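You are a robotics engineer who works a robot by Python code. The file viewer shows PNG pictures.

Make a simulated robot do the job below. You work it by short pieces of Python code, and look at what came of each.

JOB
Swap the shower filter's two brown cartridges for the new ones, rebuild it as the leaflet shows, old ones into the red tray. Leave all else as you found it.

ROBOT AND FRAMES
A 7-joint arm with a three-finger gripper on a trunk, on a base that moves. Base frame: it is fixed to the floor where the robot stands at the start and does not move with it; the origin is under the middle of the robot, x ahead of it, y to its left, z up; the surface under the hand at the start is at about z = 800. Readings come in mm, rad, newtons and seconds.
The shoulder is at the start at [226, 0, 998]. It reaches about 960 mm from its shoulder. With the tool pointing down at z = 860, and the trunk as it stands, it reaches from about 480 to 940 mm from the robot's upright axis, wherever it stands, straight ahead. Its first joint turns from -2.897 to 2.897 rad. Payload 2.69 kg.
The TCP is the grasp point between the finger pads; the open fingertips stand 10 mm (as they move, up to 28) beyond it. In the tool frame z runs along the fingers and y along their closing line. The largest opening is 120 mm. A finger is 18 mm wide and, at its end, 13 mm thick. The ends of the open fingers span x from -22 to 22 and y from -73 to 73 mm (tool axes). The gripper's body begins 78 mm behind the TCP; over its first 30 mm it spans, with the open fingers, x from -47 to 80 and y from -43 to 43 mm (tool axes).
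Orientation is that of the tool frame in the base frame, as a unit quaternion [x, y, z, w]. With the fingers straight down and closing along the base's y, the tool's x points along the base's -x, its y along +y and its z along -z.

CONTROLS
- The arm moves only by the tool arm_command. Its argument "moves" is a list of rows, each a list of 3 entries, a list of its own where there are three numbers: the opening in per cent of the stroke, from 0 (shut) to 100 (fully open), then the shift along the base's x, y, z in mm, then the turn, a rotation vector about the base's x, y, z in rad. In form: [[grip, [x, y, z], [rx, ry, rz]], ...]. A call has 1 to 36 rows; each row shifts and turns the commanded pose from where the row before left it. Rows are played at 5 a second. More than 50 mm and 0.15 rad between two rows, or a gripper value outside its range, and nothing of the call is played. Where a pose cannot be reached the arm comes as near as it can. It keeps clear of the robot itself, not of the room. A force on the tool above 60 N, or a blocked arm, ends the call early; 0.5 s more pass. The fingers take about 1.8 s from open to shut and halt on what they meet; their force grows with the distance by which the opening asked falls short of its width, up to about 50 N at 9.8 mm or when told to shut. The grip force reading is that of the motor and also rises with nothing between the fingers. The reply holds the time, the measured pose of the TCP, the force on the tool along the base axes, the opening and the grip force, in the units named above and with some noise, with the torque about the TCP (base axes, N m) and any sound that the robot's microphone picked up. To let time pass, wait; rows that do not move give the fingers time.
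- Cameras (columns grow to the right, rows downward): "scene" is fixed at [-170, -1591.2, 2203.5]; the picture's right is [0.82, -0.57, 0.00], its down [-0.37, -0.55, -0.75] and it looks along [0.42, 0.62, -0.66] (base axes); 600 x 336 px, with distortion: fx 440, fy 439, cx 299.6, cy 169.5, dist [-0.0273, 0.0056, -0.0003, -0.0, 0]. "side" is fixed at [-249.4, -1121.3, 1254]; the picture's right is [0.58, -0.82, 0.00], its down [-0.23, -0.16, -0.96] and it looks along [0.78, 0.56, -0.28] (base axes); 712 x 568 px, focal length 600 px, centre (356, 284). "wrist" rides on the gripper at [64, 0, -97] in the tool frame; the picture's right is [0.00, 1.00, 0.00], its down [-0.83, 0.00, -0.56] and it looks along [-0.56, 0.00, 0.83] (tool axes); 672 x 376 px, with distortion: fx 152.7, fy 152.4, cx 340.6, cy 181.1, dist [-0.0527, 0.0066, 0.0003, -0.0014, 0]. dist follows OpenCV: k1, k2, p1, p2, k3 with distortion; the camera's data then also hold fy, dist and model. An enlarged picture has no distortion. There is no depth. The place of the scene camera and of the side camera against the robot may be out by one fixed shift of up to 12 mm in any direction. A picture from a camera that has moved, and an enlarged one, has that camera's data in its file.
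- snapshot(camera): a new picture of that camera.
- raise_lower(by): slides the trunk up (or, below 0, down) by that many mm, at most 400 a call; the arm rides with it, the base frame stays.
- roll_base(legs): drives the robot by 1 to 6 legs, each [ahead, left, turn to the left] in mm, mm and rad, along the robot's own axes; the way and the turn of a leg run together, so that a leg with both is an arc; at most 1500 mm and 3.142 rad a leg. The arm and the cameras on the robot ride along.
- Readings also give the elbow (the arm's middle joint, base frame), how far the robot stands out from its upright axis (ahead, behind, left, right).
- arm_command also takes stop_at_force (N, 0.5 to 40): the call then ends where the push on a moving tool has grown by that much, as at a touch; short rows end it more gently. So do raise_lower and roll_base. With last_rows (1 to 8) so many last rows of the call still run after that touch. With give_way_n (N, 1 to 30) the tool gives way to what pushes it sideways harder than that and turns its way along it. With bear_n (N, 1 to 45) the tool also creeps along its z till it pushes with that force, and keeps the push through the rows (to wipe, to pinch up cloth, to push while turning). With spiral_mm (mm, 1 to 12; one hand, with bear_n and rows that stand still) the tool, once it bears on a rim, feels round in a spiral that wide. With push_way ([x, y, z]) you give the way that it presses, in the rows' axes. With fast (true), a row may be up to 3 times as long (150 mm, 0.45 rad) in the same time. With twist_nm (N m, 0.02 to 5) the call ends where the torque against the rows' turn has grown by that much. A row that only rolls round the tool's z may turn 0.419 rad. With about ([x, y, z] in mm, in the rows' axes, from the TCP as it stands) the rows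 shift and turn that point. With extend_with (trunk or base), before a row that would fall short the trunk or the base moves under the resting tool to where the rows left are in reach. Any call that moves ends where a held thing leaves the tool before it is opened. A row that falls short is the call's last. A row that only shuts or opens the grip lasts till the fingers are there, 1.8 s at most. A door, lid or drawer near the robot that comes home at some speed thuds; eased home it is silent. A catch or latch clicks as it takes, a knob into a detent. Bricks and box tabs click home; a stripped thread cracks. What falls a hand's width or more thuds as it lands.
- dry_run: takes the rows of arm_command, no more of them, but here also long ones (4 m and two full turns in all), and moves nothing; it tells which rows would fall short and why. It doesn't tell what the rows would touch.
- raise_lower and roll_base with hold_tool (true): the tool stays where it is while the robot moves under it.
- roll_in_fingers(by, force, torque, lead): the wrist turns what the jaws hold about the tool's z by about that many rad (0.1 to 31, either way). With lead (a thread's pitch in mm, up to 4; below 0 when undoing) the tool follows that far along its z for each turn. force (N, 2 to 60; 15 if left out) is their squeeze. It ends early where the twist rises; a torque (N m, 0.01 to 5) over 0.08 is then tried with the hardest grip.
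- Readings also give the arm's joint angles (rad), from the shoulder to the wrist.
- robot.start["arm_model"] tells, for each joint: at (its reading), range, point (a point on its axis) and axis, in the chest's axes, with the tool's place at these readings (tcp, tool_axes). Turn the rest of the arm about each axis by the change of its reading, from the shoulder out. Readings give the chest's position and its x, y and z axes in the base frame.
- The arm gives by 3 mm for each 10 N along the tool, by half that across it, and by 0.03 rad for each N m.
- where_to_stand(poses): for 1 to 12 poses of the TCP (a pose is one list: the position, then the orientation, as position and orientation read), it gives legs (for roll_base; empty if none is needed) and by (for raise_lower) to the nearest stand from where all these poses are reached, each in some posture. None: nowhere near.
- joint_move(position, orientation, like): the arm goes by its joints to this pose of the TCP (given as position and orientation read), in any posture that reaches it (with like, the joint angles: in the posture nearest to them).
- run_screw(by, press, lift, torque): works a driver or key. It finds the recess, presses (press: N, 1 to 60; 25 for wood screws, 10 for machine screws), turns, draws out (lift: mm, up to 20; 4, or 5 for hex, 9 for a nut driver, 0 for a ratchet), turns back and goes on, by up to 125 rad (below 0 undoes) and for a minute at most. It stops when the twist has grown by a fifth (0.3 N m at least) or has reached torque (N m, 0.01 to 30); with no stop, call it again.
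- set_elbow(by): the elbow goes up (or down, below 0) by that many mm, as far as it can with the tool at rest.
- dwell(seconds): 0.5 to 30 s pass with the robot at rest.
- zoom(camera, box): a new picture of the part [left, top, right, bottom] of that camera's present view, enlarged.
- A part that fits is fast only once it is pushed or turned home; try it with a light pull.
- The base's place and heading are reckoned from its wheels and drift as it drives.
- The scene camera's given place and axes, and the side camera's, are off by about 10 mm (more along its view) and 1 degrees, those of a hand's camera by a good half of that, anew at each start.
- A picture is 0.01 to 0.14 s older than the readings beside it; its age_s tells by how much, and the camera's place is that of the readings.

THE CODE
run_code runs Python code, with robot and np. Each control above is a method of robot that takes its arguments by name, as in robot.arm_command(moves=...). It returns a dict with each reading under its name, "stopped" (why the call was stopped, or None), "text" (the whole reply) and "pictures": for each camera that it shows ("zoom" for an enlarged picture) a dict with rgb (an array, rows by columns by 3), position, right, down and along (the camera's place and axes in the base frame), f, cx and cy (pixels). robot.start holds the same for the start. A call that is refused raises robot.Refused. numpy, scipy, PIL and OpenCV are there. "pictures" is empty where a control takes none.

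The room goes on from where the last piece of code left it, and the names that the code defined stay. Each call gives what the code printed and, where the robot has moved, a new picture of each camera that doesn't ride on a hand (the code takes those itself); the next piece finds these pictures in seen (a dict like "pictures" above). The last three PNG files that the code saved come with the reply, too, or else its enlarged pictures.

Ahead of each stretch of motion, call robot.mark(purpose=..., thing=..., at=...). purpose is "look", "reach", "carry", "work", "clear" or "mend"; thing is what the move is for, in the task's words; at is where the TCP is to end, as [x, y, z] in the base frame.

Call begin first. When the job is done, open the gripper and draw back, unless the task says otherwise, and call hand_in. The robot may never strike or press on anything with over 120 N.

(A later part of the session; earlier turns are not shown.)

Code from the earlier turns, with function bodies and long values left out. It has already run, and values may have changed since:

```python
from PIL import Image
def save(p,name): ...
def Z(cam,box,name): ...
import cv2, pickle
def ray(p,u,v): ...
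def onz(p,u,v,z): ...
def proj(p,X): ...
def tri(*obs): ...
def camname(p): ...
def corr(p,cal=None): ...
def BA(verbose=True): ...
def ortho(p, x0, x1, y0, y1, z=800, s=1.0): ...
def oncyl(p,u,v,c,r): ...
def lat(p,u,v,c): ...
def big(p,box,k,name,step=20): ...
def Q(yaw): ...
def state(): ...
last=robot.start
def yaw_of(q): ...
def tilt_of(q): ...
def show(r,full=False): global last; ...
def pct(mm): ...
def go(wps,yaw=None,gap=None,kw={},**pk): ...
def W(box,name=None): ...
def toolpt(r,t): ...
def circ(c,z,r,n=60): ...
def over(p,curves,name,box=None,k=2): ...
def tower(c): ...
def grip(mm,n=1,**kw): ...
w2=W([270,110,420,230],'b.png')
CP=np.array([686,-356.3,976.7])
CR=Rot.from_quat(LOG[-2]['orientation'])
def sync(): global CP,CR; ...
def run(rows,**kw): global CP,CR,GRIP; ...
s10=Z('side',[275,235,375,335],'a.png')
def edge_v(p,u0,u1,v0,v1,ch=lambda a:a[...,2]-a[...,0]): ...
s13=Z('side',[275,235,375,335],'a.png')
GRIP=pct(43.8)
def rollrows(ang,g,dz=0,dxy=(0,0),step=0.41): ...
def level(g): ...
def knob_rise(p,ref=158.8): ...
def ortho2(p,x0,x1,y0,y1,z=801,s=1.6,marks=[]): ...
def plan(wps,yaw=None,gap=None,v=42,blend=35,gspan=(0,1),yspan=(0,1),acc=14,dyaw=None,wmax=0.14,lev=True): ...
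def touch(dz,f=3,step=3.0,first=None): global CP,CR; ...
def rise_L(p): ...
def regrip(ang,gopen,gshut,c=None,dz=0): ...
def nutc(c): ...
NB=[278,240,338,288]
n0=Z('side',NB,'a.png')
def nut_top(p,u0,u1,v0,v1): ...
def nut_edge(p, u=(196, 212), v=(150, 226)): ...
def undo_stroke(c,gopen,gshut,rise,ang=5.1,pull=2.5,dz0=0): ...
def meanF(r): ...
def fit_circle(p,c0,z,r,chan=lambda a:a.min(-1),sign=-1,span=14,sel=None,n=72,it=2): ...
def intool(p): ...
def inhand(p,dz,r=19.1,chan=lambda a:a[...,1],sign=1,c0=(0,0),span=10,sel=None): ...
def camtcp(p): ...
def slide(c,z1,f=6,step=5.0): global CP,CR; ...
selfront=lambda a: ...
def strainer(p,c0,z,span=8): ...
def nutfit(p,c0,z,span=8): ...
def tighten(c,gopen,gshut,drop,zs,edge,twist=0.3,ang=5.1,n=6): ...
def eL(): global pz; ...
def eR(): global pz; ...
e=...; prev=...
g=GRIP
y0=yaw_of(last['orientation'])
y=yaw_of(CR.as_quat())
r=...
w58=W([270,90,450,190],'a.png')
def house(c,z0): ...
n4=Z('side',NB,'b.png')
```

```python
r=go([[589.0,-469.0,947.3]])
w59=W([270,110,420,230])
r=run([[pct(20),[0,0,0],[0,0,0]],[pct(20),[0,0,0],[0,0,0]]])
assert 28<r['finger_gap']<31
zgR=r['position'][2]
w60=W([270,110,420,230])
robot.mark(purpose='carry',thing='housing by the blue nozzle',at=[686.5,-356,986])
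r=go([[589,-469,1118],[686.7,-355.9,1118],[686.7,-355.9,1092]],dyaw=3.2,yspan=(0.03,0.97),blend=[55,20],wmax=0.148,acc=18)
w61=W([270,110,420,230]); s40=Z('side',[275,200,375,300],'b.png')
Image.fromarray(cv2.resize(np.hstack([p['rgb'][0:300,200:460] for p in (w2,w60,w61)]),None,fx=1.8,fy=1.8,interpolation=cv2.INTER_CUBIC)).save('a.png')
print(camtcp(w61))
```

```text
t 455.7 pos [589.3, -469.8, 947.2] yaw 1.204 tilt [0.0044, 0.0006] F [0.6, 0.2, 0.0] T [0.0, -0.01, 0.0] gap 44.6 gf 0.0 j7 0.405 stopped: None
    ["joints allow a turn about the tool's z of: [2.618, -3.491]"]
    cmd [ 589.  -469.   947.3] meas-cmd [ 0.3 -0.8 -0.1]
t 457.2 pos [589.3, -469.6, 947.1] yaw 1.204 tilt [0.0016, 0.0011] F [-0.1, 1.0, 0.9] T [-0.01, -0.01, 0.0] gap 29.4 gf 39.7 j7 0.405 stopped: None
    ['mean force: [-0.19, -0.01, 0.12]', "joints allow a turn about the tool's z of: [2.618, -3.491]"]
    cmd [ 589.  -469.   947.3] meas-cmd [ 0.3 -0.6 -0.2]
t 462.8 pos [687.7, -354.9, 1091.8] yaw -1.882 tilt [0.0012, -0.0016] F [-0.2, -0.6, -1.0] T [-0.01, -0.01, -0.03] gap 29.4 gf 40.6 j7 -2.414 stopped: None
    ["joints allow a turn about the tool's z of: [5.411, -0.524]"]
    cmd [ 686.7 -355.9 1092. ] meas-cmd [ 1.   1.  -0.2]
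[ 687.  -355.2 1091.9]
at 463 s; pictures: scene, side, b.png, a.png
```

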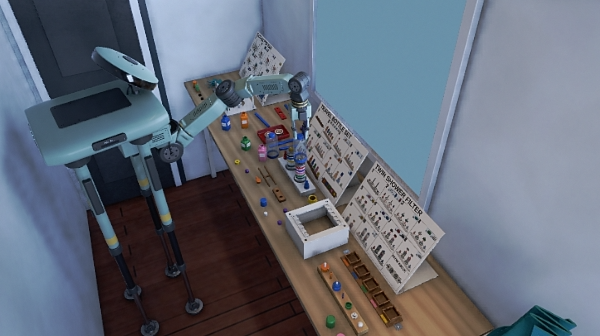

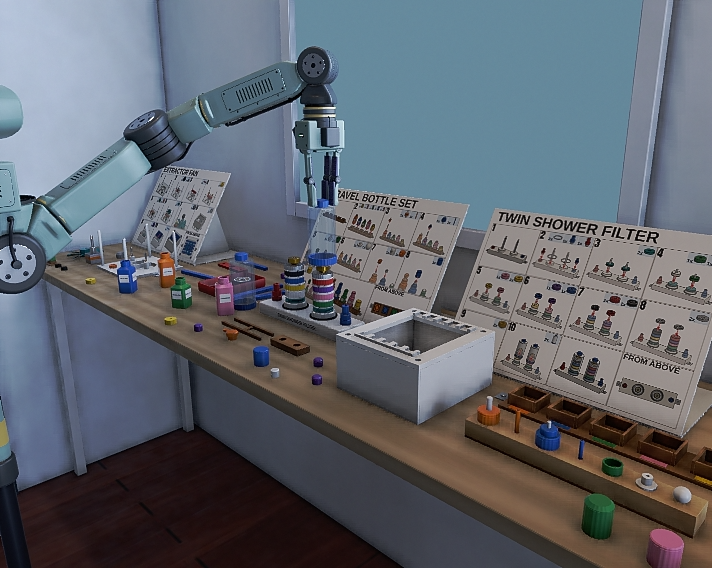

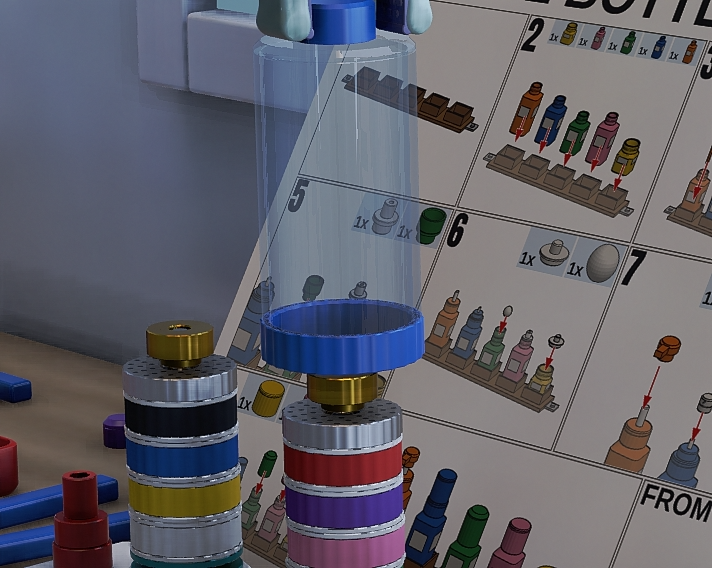

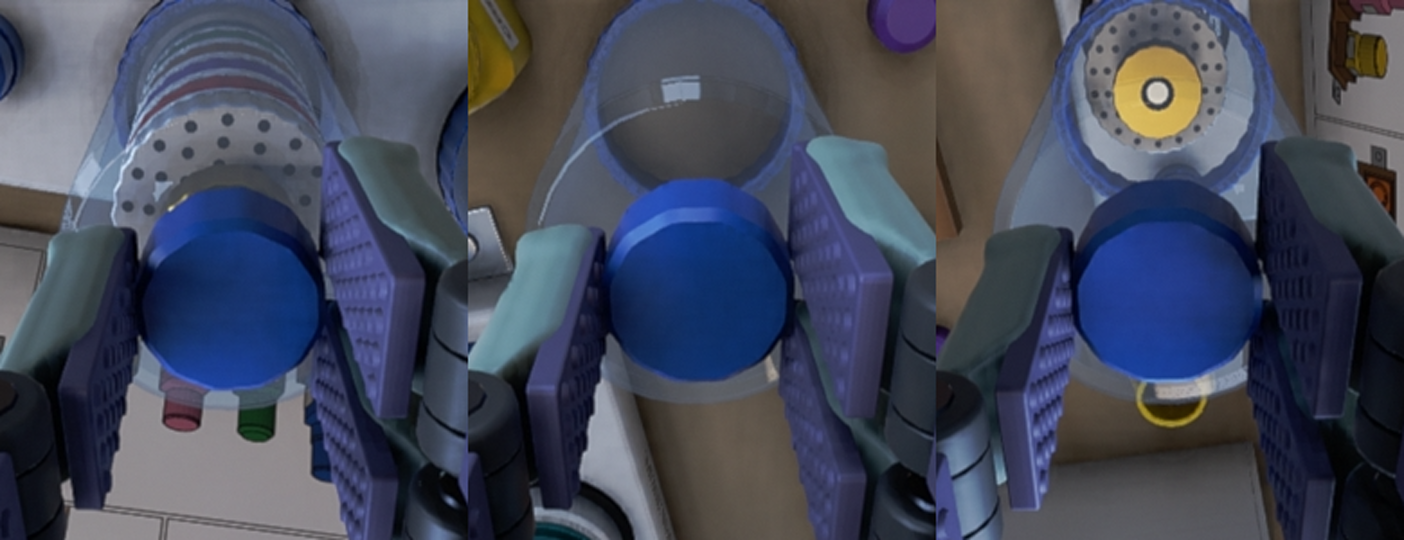

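```python
r=slide([685.5,-356.2],981,f=5,step=5)
HB=[275,235,375,335]
s41=Z('side',HB,'a.png'); w62=W([270,110,420,230],'b.png')
def knobR(p): return round(edge_v(p,336,346,125,166),1)
print(knobR(s41),knobR(s13),knobR(s10))
```

```text
t 468.1 pos [686.9, -356.6, 985.9] yaw -1.882 tilt [0.0035, -0.0048] F [3.4, -3.3, 0.5] T [0.02, 0.03, -0.03] gap 29.4 gf 40.2 j7 -2.524 stopped: stopped in row 23: the force on the tool changed by as much as was asked; the commanded pose now lies on the row's line, as far along as the tool got
    ["joints allow a turn about the tool's z of: [5.585, -0.524]", "stopped in row 23: the force on the tool changed by as much as was asked; the commanded pose now lies on the row's line, as far along as the tool got"]
    cmd [ 686.9 -356.6  985.9] meas-cmd [0. 0. 0.]
138.4 138.6 158.8
at 468 s; pictures: scene, side, a.png, b.png
```

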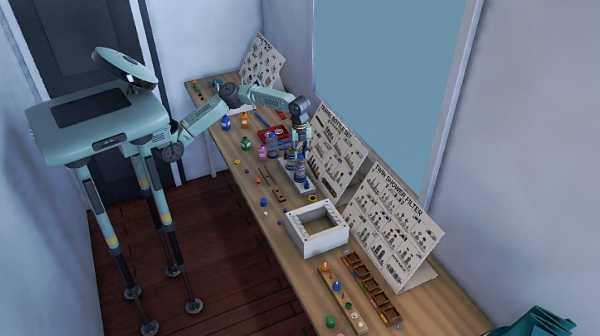

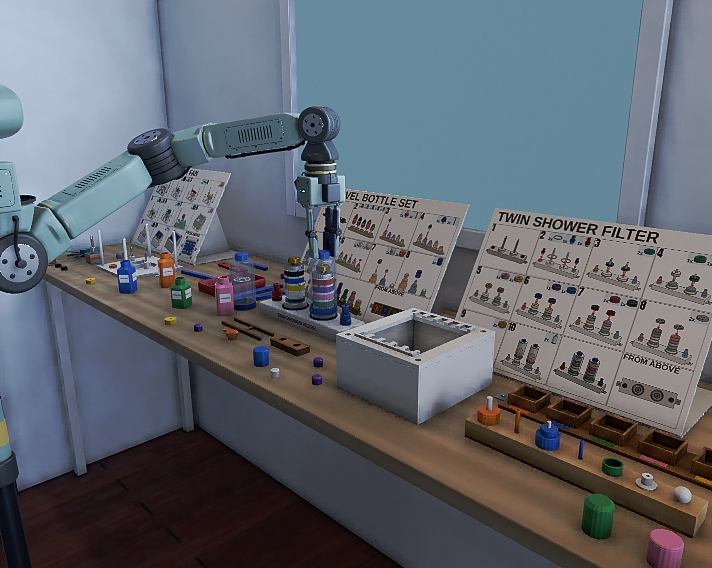

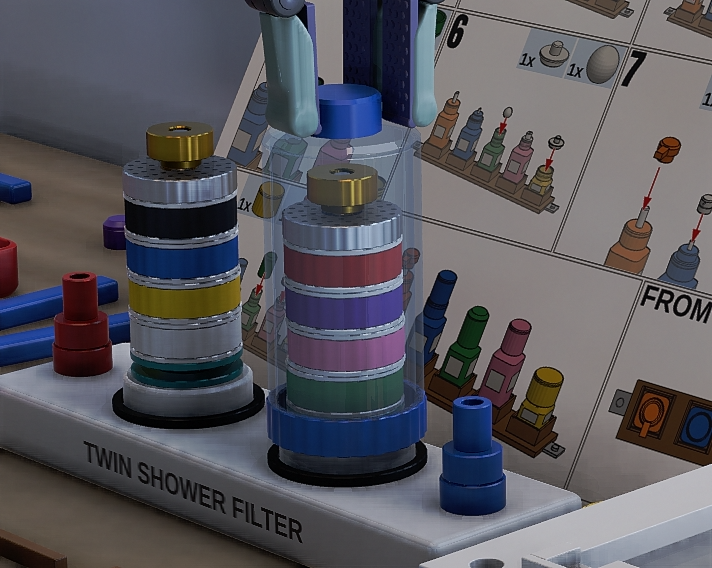

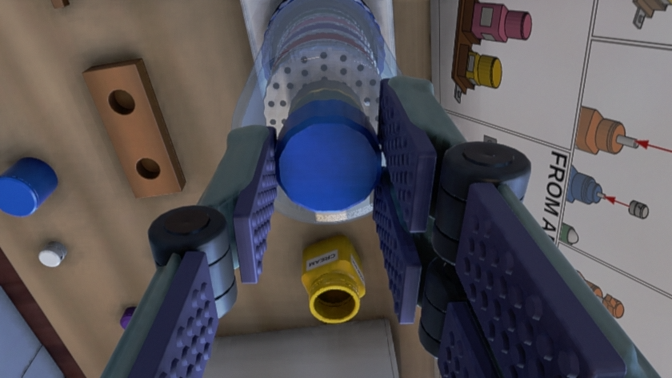

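```python
robot.mark(purpose='work',thing='housing by the blue nozzle',at=[686.5,-356,978])
g=GRIP
r=run([[g,[0.9,-0.2,-1.2],[0,0,-0.08]]]+rollrows(-5.05,g,dz=-2.0),twist_nm=0.35)
assert not r['stopped']
def eH():
    global pz
    pz=robot.zoom(camera='side',box=HB)['pictures']['zoom']; return knobR(pz)
prev=138.4
for e in tighten([686.5,-356.0],38,20,2.1,lambda k:984.0-2.0*k,eH,n=2,ang=5.12,twist=0.35):
    if e<prev+2.5: print('not sinking'); break
    prev=e
Z('side',HB,'a.png')
```

```text
t 471.2 pos [686.7, -356.8, 984.4] yaw -0.730 tilt [0.0045, 0.0004] F [2.6, -1.6, 1.9] T [0.07, 0.0, 0.05] gap 29.4 gf 40.3 j7 2.548 stopped: None
    ["joints allow a turn about the tool's z of: [0.349, -5.585]"]
    cmd [ 686.4 -356.4  982.7] meas-cmd [ 0.3 -0.4  1.7]
t 476.4 pos [688.1, -354.4, 984.3] yaw -1.882 tilt [-0.0012, 0.0016] F [0.9, -0.2, 1.0] T [-0.04, -0.02, 0.03] gap 29.4 gf 39.3 j7 -2.517 stopped: None
    ["joints allow a turn about the tool's z of: [5.585, -0.524]"]
    cmd [ 686.5 -356.   984. ] meas-cmd [1.6 1.6 0.3]
>> before stroke 0 edge 144.0
t 479.7 pos [686.6, -356.1, 982.6] yaw -0.724 tilt [-0.0012, 0.0026] F [0.1, -0.4, 2.6] T [0.03, 0.03, 0.01] gap 29.4 gf 39.0 j7 2.545 stopped: None
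    ["joints allow a turn about the tool's z of: [0.349, -5.585]"]
    cmd [ 686.5 -356.   981.9] meas-cmd [ 0.1 -0.1  0.7]
t 484.4 pos [687.0, -356.3, 982.3] yaw -1.890 tilt [0.0012, -0.0016] F [2.0, -2.0, 1.6] T [-0.01, -0.04, 0.03] gap 29.4 gf 39.8 j7 -2.506 stopped: None
    ["joints allow a turn about the tool's z of: [5.585, -0.524]"]
    cmd [ 686.5 -356.   982. ] meas-cmd [ 0.5 -0.3  0.3]
>> before stroke 1 edge 149.4
t 487.6 pos [686.9, -355.7, 979.3] yaw -0.730 tilt [0.0, 0.0] F [2.4, -3.4, 2.1] T [0.0, 0.02, 0.03] gap 29.4 gf 39.8 j7 2.548 stopped: None
    ["joints allow a turn about the tool's z of: [0.349, -5.585]"]
    cmd [ 686.5 -356.   979.9] meas-cmd [ 0.4  0.3 -0.6]
at 488 s; pictures: scene, side, a.png
```

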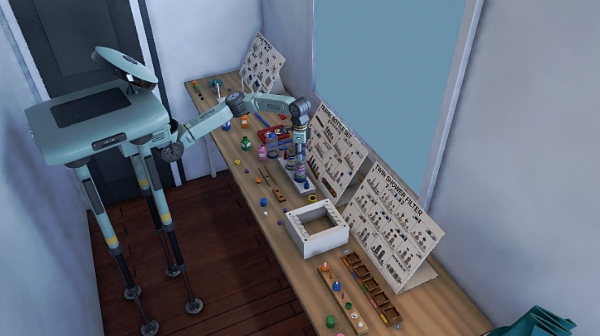

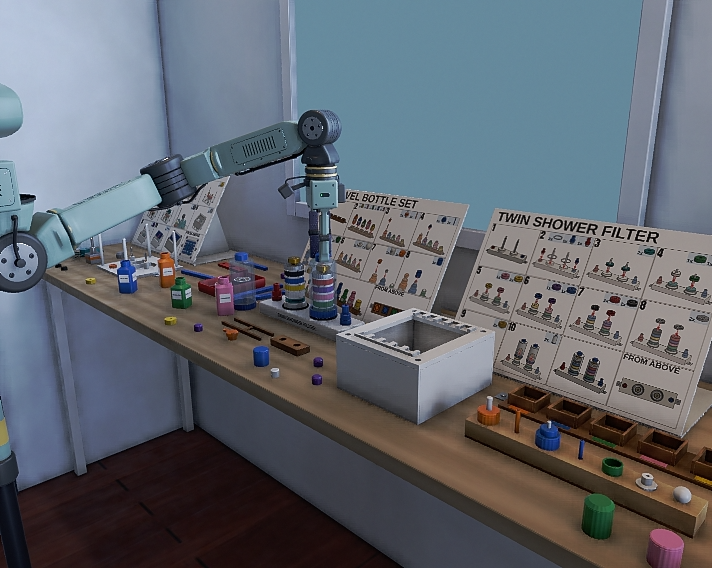

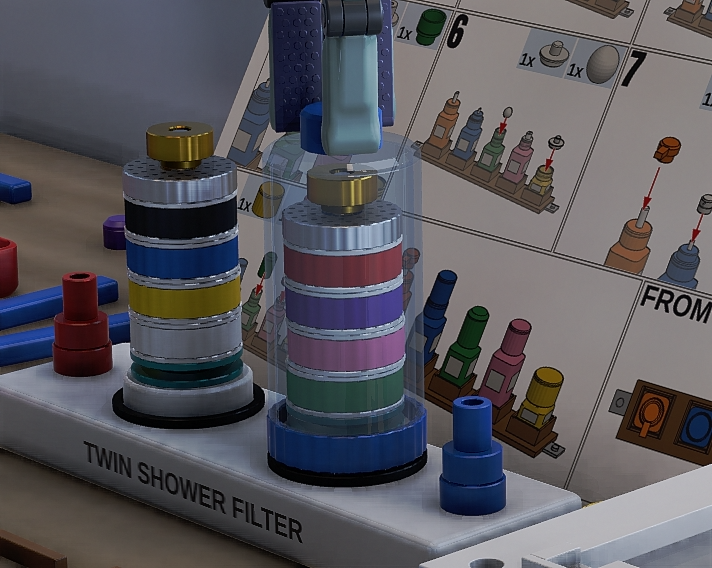

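```python
regrip(4.4,38,19,[686.9,-356.3],dz=979.8-CP[2]); print('edge',eH())
g=GRIP; y0=yaw_of(last['orientation'])
r=run(rollrows(-3.15,g,dz=-1.3)+[[g,[0,0,0],[0,0,-0.12]]]+[[g,[0,0,-0.02],[0,0,-0.06]]]*18,twist_nm=0.42)
print('turned',(y0-yaw_of(r['orientation']))%(2*np.pi))
s42=Z('side',HB,'a.png')
print([round(edge_v(p,335,355,464,484,lambda a:a[...,2]),2) for p in (s10,s42)])
```

```text
t 492.4 pos [687.5, -356.3, 978.7] yaw -2.609 tilt [0.0014, 0.0025] F [-0.1, -0.2, 0.0] T [-0.03, -0.02, -0.02] gap 29.4 gf 43.9 j7 -1.81 stopped: None
    ["joints allow a turn about the tool's z of: [4.712, -1.222]"]
    cmd [ 686.9 -356.3  979.8] meas-cmd [ 0.6  0.  -1.1]
edge 154.8
t 496.3 pos [687.9, -355.8, 977.0] yaw 0.046 tilt [0.0021, -0.004] F [1.5, -0.5, 0.8] T [0.06, 0.0, -0.32] gap 28.8 gf 44.3 j7 1.773 stopped: stopped in row 18: the torque grew by the amount asked; the commanded pose is now the measured one
    ["joints allow a turn about the tool's z of: [1.222, -4.887]", 'stopped in row 18: the torque grew by the amount asked; the commanded pose is now the measured one']
    cmd [ 687.9 -355.8  977. ] meas-cmd [0. 0. 0.]
turned 3.6277596851018408
[np.float64(476.2), np.float64(476.18)]
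at 496 s; pictures: scene, side, a.png
```

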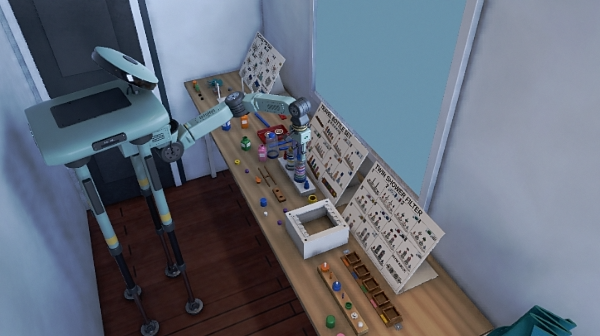

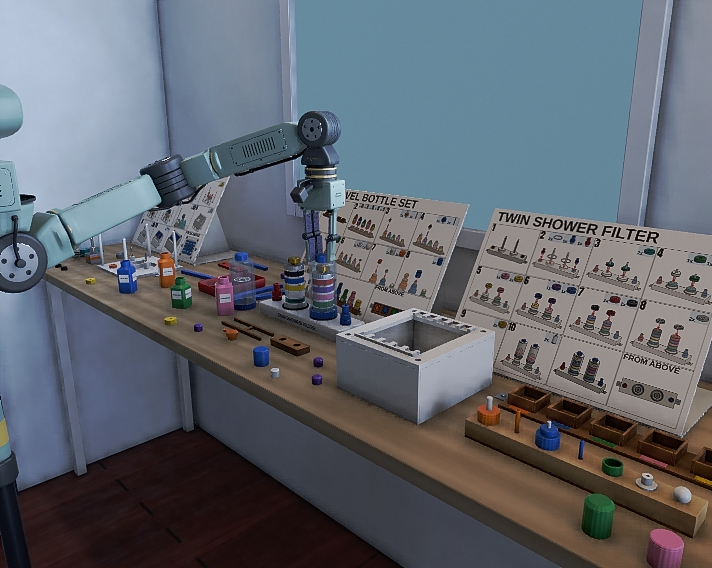

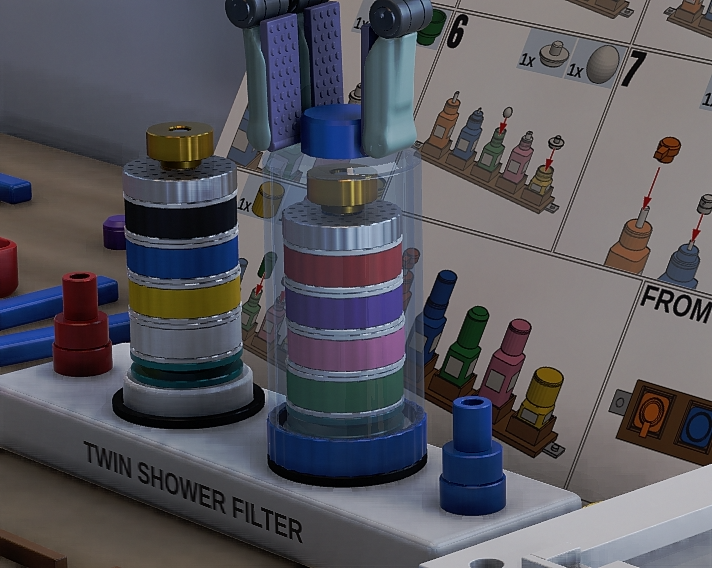

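```python
g=GRIP
r=run([[g,[0,0,0],[0,0,-0.025]]]*3+[[g,[0,0,0],[0,0,0]]])
```

```text
t 497.2 pos [687.9, -355.8, 977.0] yaw 0.002 tilt [0.002, -0.004] F [-0.5, -0.5, -0.8] T [-0.04, -0.01, 0.55] gap 28.8 gf 44.7 j7 1.813 stopped: None
    ["joints allow a turn about the tool's z of: [1.047, -4.887]"]
    cmd [ 687.9 -355.8  977. ] meas-cmd [0. 0. 0.]
at 497 s; pictures: scene, side
```

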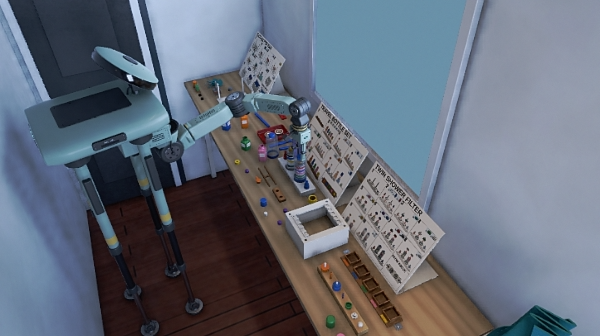

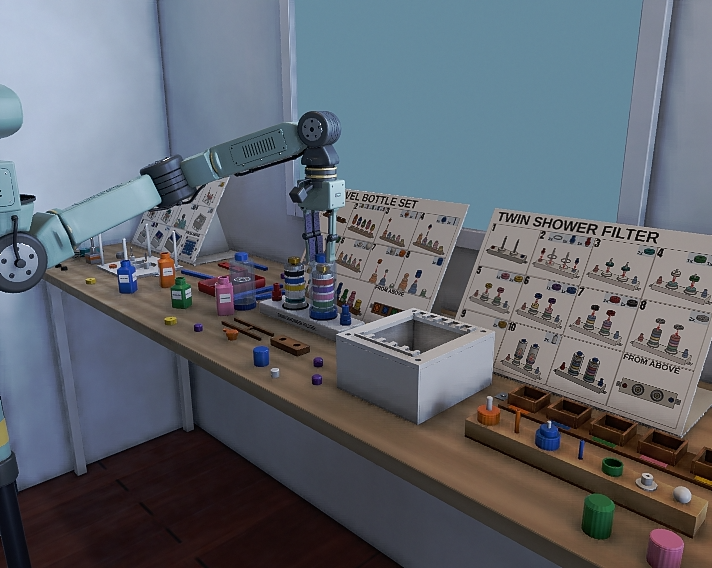

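```python
robot.mark(purpose='clear',thing='housing by the blue nozzle',at=[687,-356,1005])
grip(44)
robot.mark(purpose='reach',thing='housing by the red nozzle',at=[694.7,-108,947])
y=yaw_of(CR.as_quat())
r=go([[687.5,-356,1016],[694.6,-108,1005],[694.6,-108,966]],gap=44,dyaw=1.4-y,yspan=(0.05,0.97),blend=[22,30],wmax=0.148,acc=18)
w63=W([270,90,450,190],'a.png')
over(w63,house([694.6,-108],801),'a.png'); print(camtcp(w63))
Z('side',HB,'b.png')
```

```text
t 498.0 pos [687.9, -355.8, 977.0] yaw -0.014 tilt [0.002, -0.002] F [-0.6, -0.4, 0.4] T [0.0, 0.0, 0.04] gap 43.9 gf 0.1 j7 1.833 stopped: None
    ['mean force: [-0.13, -0.23, 0.03]', "joints allow a turn about the tool's z of: [1.047, -4.887]"]
    cmd [ 687.9 -355.8  977. ] meas-cmd [0. 0. 0.]
t 501.0 pos [693.8, -108.2, 965.6] yaw 1.412 tilt [-0.0002, -0.0028] F [0.3, -0.3, -0.5] T [-0.02, -0.02, 0.01] gap 43.9 gf 0.1 j7 0.616 stopped: None
    ["joints allow a turn about the tool's z of: [2.443, -3.665]"]
    cmd [ 694.6 -108.   966. ] meas-cmd [-0.8 -0.2 -0.4]
[ 694.2 -110.3  966.2]
at 501 s; pictures: scene, side, a.png, b.png
```

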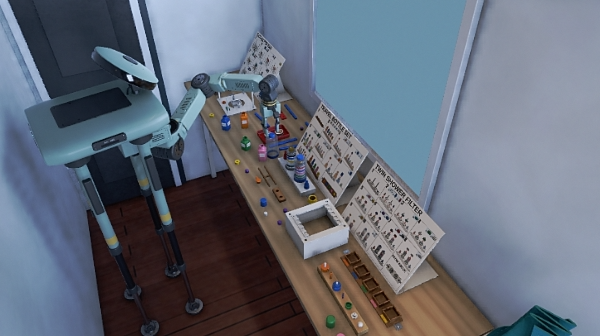

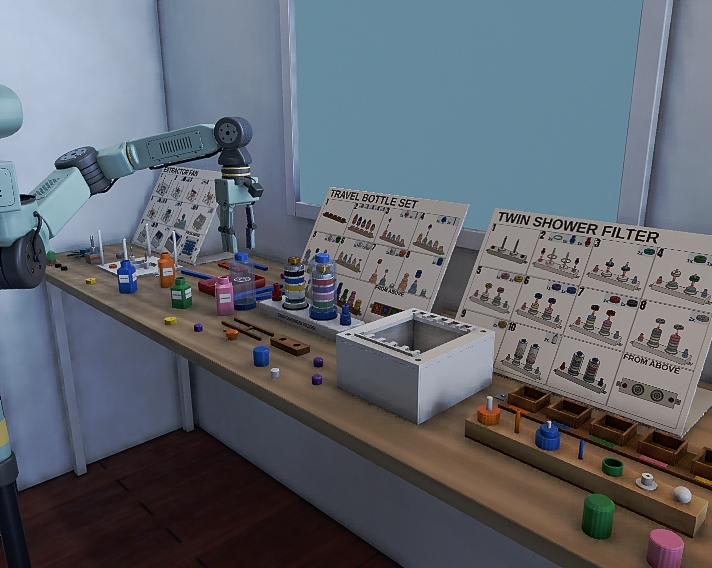

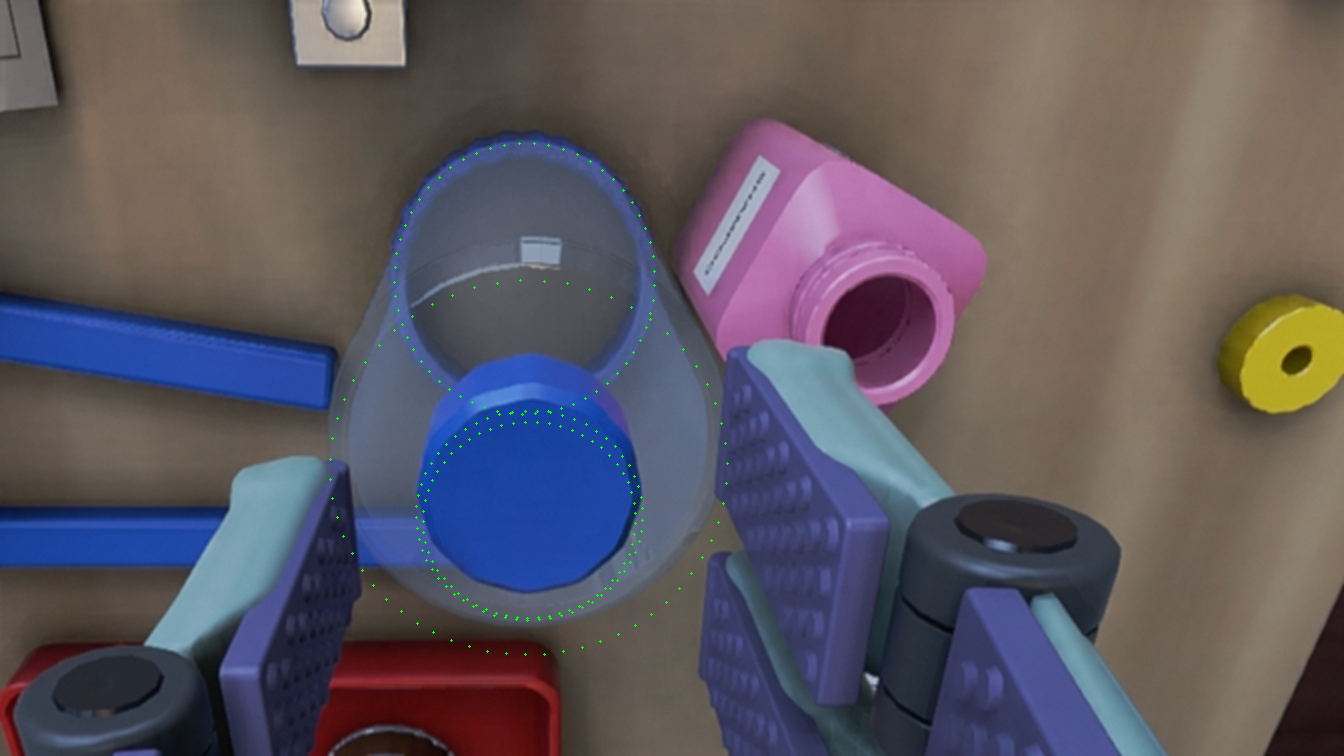

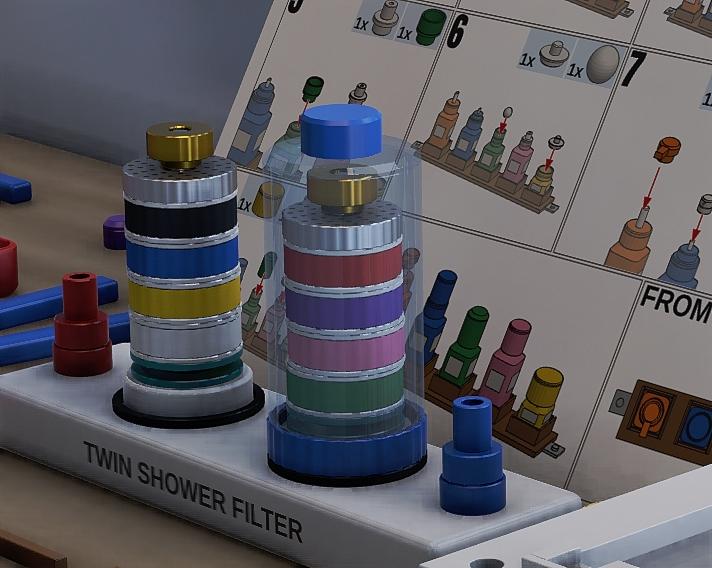

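```python
r=go([[695.7,-109.0,947.3]])
r=run([[pct(20),[0,0,0],[0,0,0]],[pct(20),[0,0,0],[0,0,0]]])
assert 28<r['finger_gap']<31
w64=W([270,110,420,230])
robot.mark(purpose='carry',thing='housing by the red nozzle',at=[702.8,-263,986])
r=go([[695.7,-109,1118],[702.8,-263,1118],[702.8,-263,1092]],dyaw=2.7,yspan=(0.03,0.97),blend=[55,20],wmax=0.148,acc=18)
w65=W([290,80,390,170],'a.png'); s43=Z('side',[250,195,350,295],'b.png')
print(camtcp(w65))
```

```text
t 502.0 pos [694.1, -109.1, 948.4] yaw 1.412 tilt [-0.0002, -0.0028] F [0.3, -0.4, 0.4] T [0.03, -0.01, -0.04] gap 43.9 gf 0.1 j7 0.611 stopped: None
    ["joints allow a turn about the tool's z of: [2.443, -3.665]"]
    cmd [ 695.7 -109.   947.3] meas-cmd [-1.6 -0.1  1.1]
t 503.4 pos [694.3, -109.1, 948.2] yaw 1.412 tilt [0.0026, -0.003] F [-0.4, -0.3, 0.4] T [0.04, -0.01, 0.03] gap 29.1 gf 40.3 j7 0.611 stopped: None
    ['mean force: [-0.17, 0.1, -0.21]', "joints allow a turn about the tool's z of: [2.443, -3.665]"]
    cmd [ 695.7 -109.   947.3] meas-cmd [-1.4 -0.1  0.9]
t 508.1 pos [703.6, -263.1, 1092.4] yaw -2.170 tilt [-0.0001, 0.0045] F [0.9, 0.1, -1.6] T [-0.01, -0.02, 0.01] gap 29.1 gf 40.8 j7 -2.084 stopped: None
    ["joints allow a turn about the tool's z of: [5.061, -0.873]"]
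    cmd [ 702.8 -263.  1092. ] meas-cmd [ 0.8 -0.1  0.4]
[ 701.7 -264.  1092.4]
at 508 s; pictures: scene, side, a.png, b.png
```

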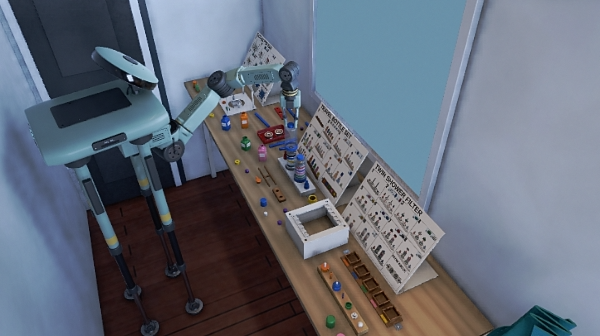

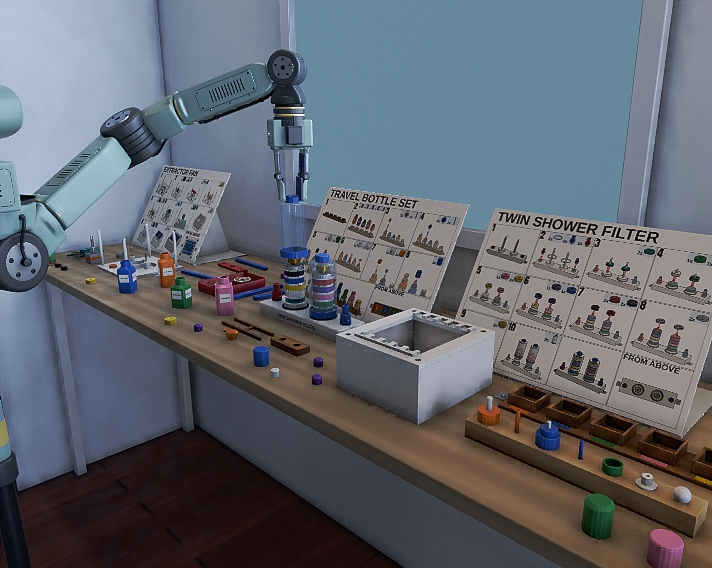

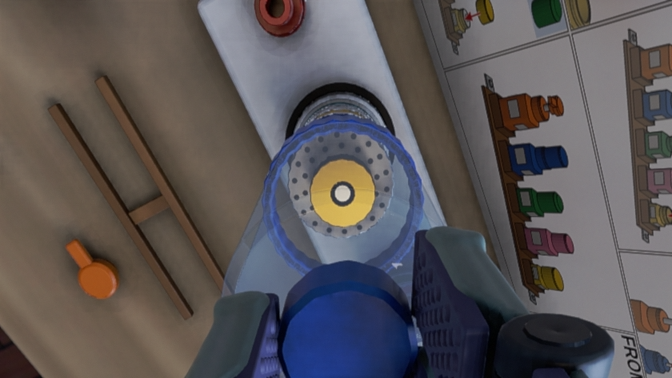

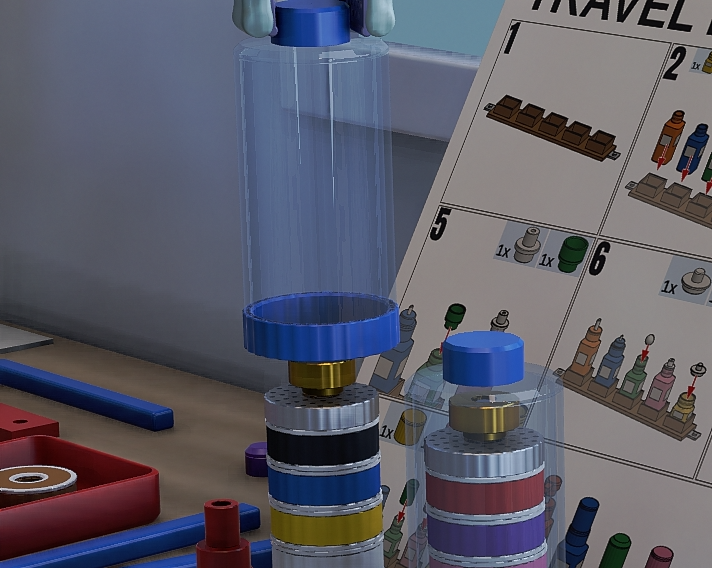

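```python
r=slide([702.6,-263.0],981.5,f=5,step=5)
def eHL():
    global pz
    pz=robot.zoom(camera='side',box=HB)['pictures']['zoom']; return round(edge_v(pz,176,182,35,72),1)
e=eHL(); print('knob top',e); save(pz,'a.png')
assert r['stopped'] and 42.5<e<47.5 and 984<r['position'][2]<990
z0=r['position'][2]
robot.mark(purpose='work',thing='housing by the red nozzle',at=[702.8,-263,979])
g=GRIP
r=run([[g,[0,0,-1.2],[0,0,-0.08]]]+rollrows(-4.62,g,dz=-1.9),twist_nm=0.35)
assert not r['stopped']
prev=e
for e in tighten([702.8,-263.0],38,20,2.1,lambda k:984.3-2.0*k,eHL,n=2,ang=5.1,twist=0.35):
    if e<prev+2.5: print('not sinking'); break
    prev=e
Z('side',HB,'b.png')
```

```text
t 513.4 pos [704.5, -263.0, 987.0] yaw -2.170 tilt [0.0026, 0.0036] F [0.4, -0.4, 1.2] T [-0.04, 0.0, 0.05] gap 29.1 gf 40.4 j7 -2.171 stopped: stopped in row 23: the force on the tool changed by as much as was asked; the commanded pose now lies on the row's line, as far along as the tool got
    ["joints allow a turn about the tool's z of: [5.236, -0.873]", "stopped in row 23: the force on the tool changed by as much as was asked; the commanded pose now lies on the row's line, as far along as the tool got"]
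    cmd [ 704.5 -263.   987. ] meas-cmd [0. 0. 0.]
knob top 45.2
t 516.3 pos [703.9, -262.4, 985.5] yaw -0.584 tilt [-0.0006, -0.0019] F [3.7, -1.1, 3.2] T [0.05, 0.06, 0.04] gap 29.1 gf 40.4 j7 2.471 stopped: None
    ["joints allow a turn about the tool's z of: [0.524, -5.585]"]
    cmd [ 702.6 -263.   983.9] meas-cmd [1.3 0.6 1.6]
t 521.5 pos [702.6, -262.5, 984.9] yaw -1.771 tilt [0.0041, -0.0018] F [2.7, -2.0, -0.5] T [0.0, -0.02, 0.03] gap 29.1 gf 40.7 j7 -2.566 stopped: None
    ["joints allow a turn about the tool's z of: [5.585, -0.349]"]
    cmd [ 702.8 -263.   984.3] meas-cmd [-0.2  0.5  0.6]
>> before stroke 0 edge 49.9
t 524.7 pos [703.9, -263.4, 982.1] yaw -0.582 tilt [0.0011, 0.0038] F [3.9, -1.7, 1.8] T [0.02, -0.01, 0.02] gap 29.1 gf 39.6 j7 2.463 stopped: None
    ["joints allow a turn about the tool's z of: [0.524, -5.585]"]
    cmd [ 702.8 -263.   982.2] meas-cmd [ 1.1 -0.4 -0.1]
t 530.1 pos [702.6, -263.4, 981.5] yaw -1.768 tilt [0.0056, -0.0006] F [3.1, 0.0, 0.2] T [-0.04, -0.04, 0.03] gap 29.1 gf 39.6 j7 -2.583 stopped: None
    ["joints allow a turn about the tool's z of: [5.585, -0.349]"]
    cmd [ 702.8 -263.   982.3] meas-cmd [-0.2 -0.4 -0.8]
>> before stroke 1 edge 54.9
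t 533.3 pos [703.7, -263.5, 980.1] yaw -0.584 tilt [-0.0019, 0.0006] F [3.4, -2.7, 2.6] T [0.04, -0.01, 0.05] gap 29.1 gf 40.0 j7 2.47 stopped: None
    ["joints allow a turn about the tool's z of: [0.524, -5.585]"]
    cmd [ 702.8 -263.   980.2] meas-cmd [ 0.9 -0.5 -0.1]
at 533 s; pictures: scene, side, a.png, b.png
```

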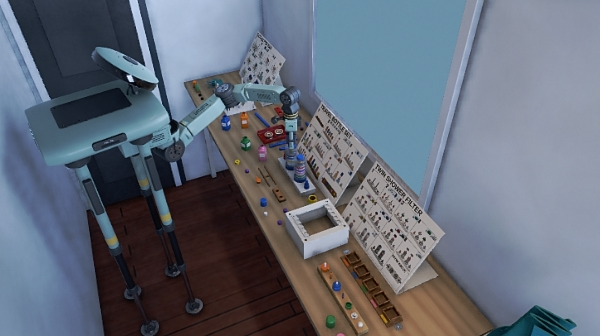

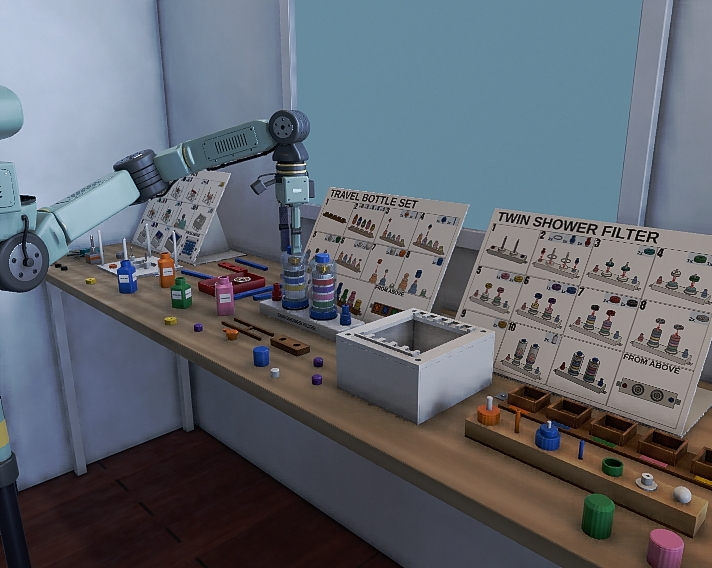

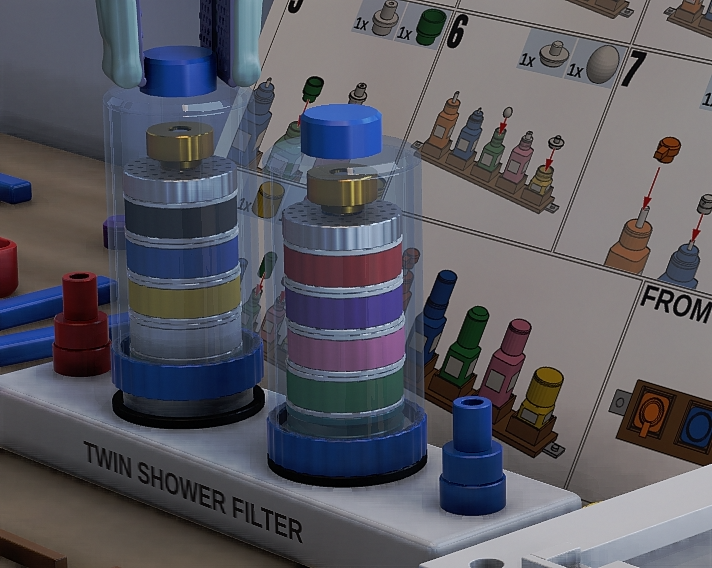

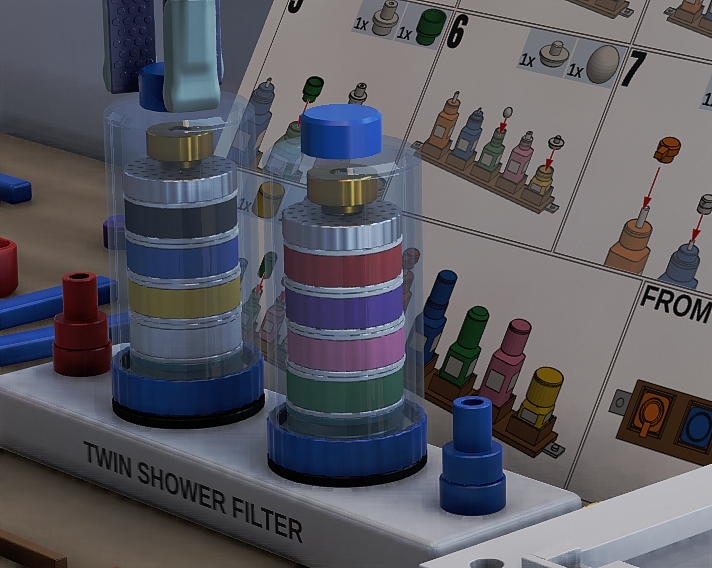

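```python
regrip(4.7,38,19,[703.3,-263.3],dz=980.0-CP[2]); print('edge',eHL())
g=GRIP; y0=yaw_of(last['orientation'])
r=run(rollrows(-3.7,g,dz=-1.5)+[[g,[0,0,0],[0,0,-0.12]]]+[[g,[0,0,-0.02],[0,0,-0.045]]]*18,twist_nm=0.42)
print('turned',(y0-yaw_of(r['orientation']))%(2*np.pi))
if r['stopped'] and r['ft_torque'][2]<0.3:
    a=0.02+0.06*(0.45-r['ft_torque'][2])
    r=run([[g,[0,0,0],[0,0,-a/3]]]*3+[[g,[0,0,0],[0,0,0]]])
s44=Z('side',HB,'a.png')
print([round(edge_v(p,176,196,400,424,lambda a:a[...,2]),2) for p in (s10,s44)])
```

```text
t 538.3 pos [703.7, -263.8, 979.8] yaw -2.168 tilt [0.0036, -0.0026] F [1.3, -1.6, 0.1] T [0.08, 0.1, -0.01] gap 29.1 gf 45.5 j7 -2.187 stopped: None
    ["joints allow a turn about the tool's z of: [5.236, -0.873]"]
    cmd [ 703.3 -263.3  980. ] meas-cmd [ 0.4 -0.5 -0.2]
edge 60.2
t 542.5 pos [703.0, -262.8, 977.9] yaw 0.014 tilt [0.004, 0.004] F [1.2, 0.8, -0.2] T [0.08, 0.04, -0.4] gap 29.1 gf 45.2 j7 1.869 stopped: stopped in row 19: the torque grew by the amount asked; the commanded pose is now the measured one
    ["joints allow a turn about the tool's z of: [1.047, -4.887]", 'stopped in row 19: the torque grew by the amount asked; the commanded pose is now the measured one']
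    cmd [ 703.  -262.8  977.9] meas-cmd [0. 0. 0.]
turned 4.101383579371153
t 543.3 pos [703.1, -262.8, 977.8] yaw -0.024 tilt [0.004, 0.004] F [-0.4, -0.6, 0.4] T [0.05, 0.01, 0.65] gap 29.1 gf 45.8 j7 1.906 stopped: None
    ["joints allow a turn about the tool's z of: [1.047, -5.061]"]
    cmd [ 703.  -262.8  977.9] meas-cmd [ 0.1  0.  -0.1]
[np.float64(418.41), np.float64(418.29)]
at 543 s; pictures: scene, side, a.png
```

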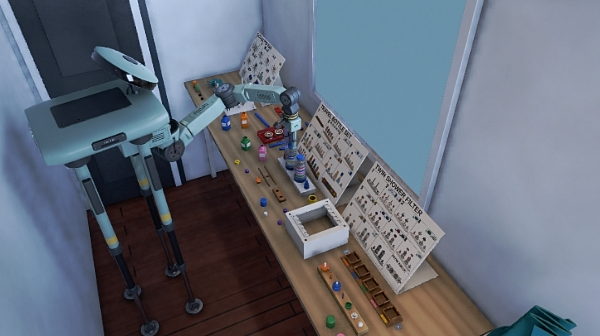

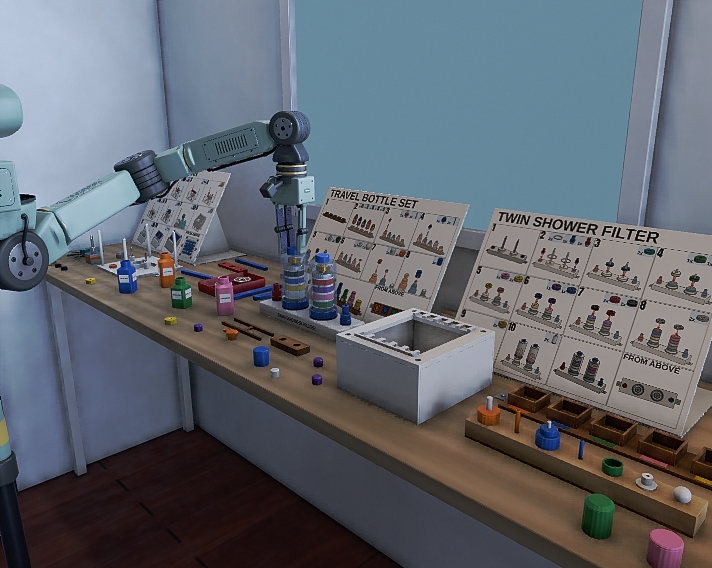

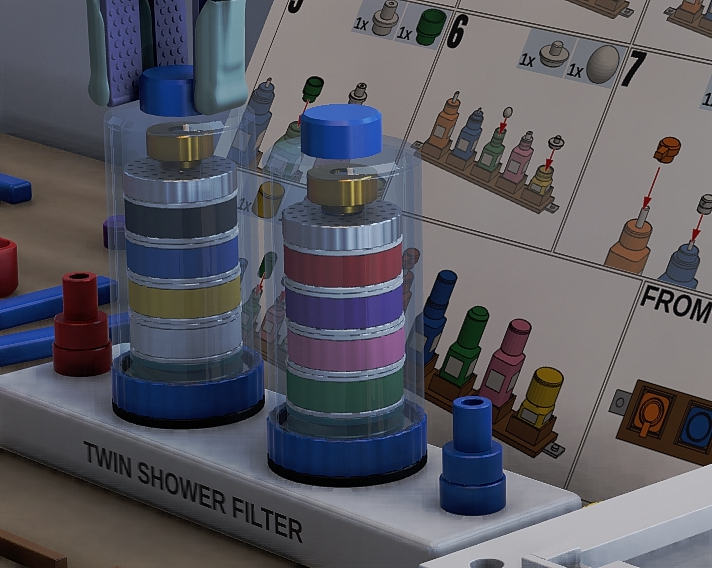

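```python
robot.mark(purpose='clear',thing='shower filter',at=[540,-290,1060])
grip(46)
r=go([[703,-262.8,1050],[540,-290,1060]],gap=120,gspan=(0.2,0.9),blend=[40])
Z('side',[262,238,362,338],'a.png')
Z('scene',[225,105,325,205],'b.png')
now={c:robot.snapshot(camera=c)['pictures'][c]['rgb'] for c in ('side','scene')}
a=robot.start['pictures']['side']['rgb']; b=now['side']
d=np.clip(np.abs(a.astype(int)-b.astype(int)).max(-1)*3,0,255).astype(np.uint8)
Image.fromarray(cv2.resize(np.vstack([b[160:568],np.repeat(d[160:568,:,None],3,2)]),None,fx=1.4,fy=1.4,interpolation=cv2.INTER_CUBIC)).save('c.png')
```

```text
t 544.1 pos [703.1, -262.8, 977.9] yaw -0.038 tilt [0.004, 0.0019] F [0.7, 0.4, 0.3] T [0.03, 0.01, -0.03] gap 46.4 gf 0.0 j7 1.923 stopped: None
    ['mean force: [0.24, -0.17, -0.25]', "joints allow a turn about the tool's z of: [1.047, -5.061]"]
    cmd [ 703.  -262.8  977.9] meas-cmd [0.1 0.  0. ]
t 546.3 pos [540.9, -291.2, 1060.2] yaw -0.038 tilt [-0.0039, 0.0041] F [-0.1, 0.7, -0.1] T [-0.01, -0.02, -0.01] gap 119.8 gf 0.0 j7 1.518 stopped: None
    ["joints allow a turn about the tool's z of: [1.396, -4.538]"]
    cmd [ 540. -290. 1060.] meas-cmd [ 0.9 -1.2  0.2]
at 546 s; pictures: scene, side, a.png, b.png, c.png
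```

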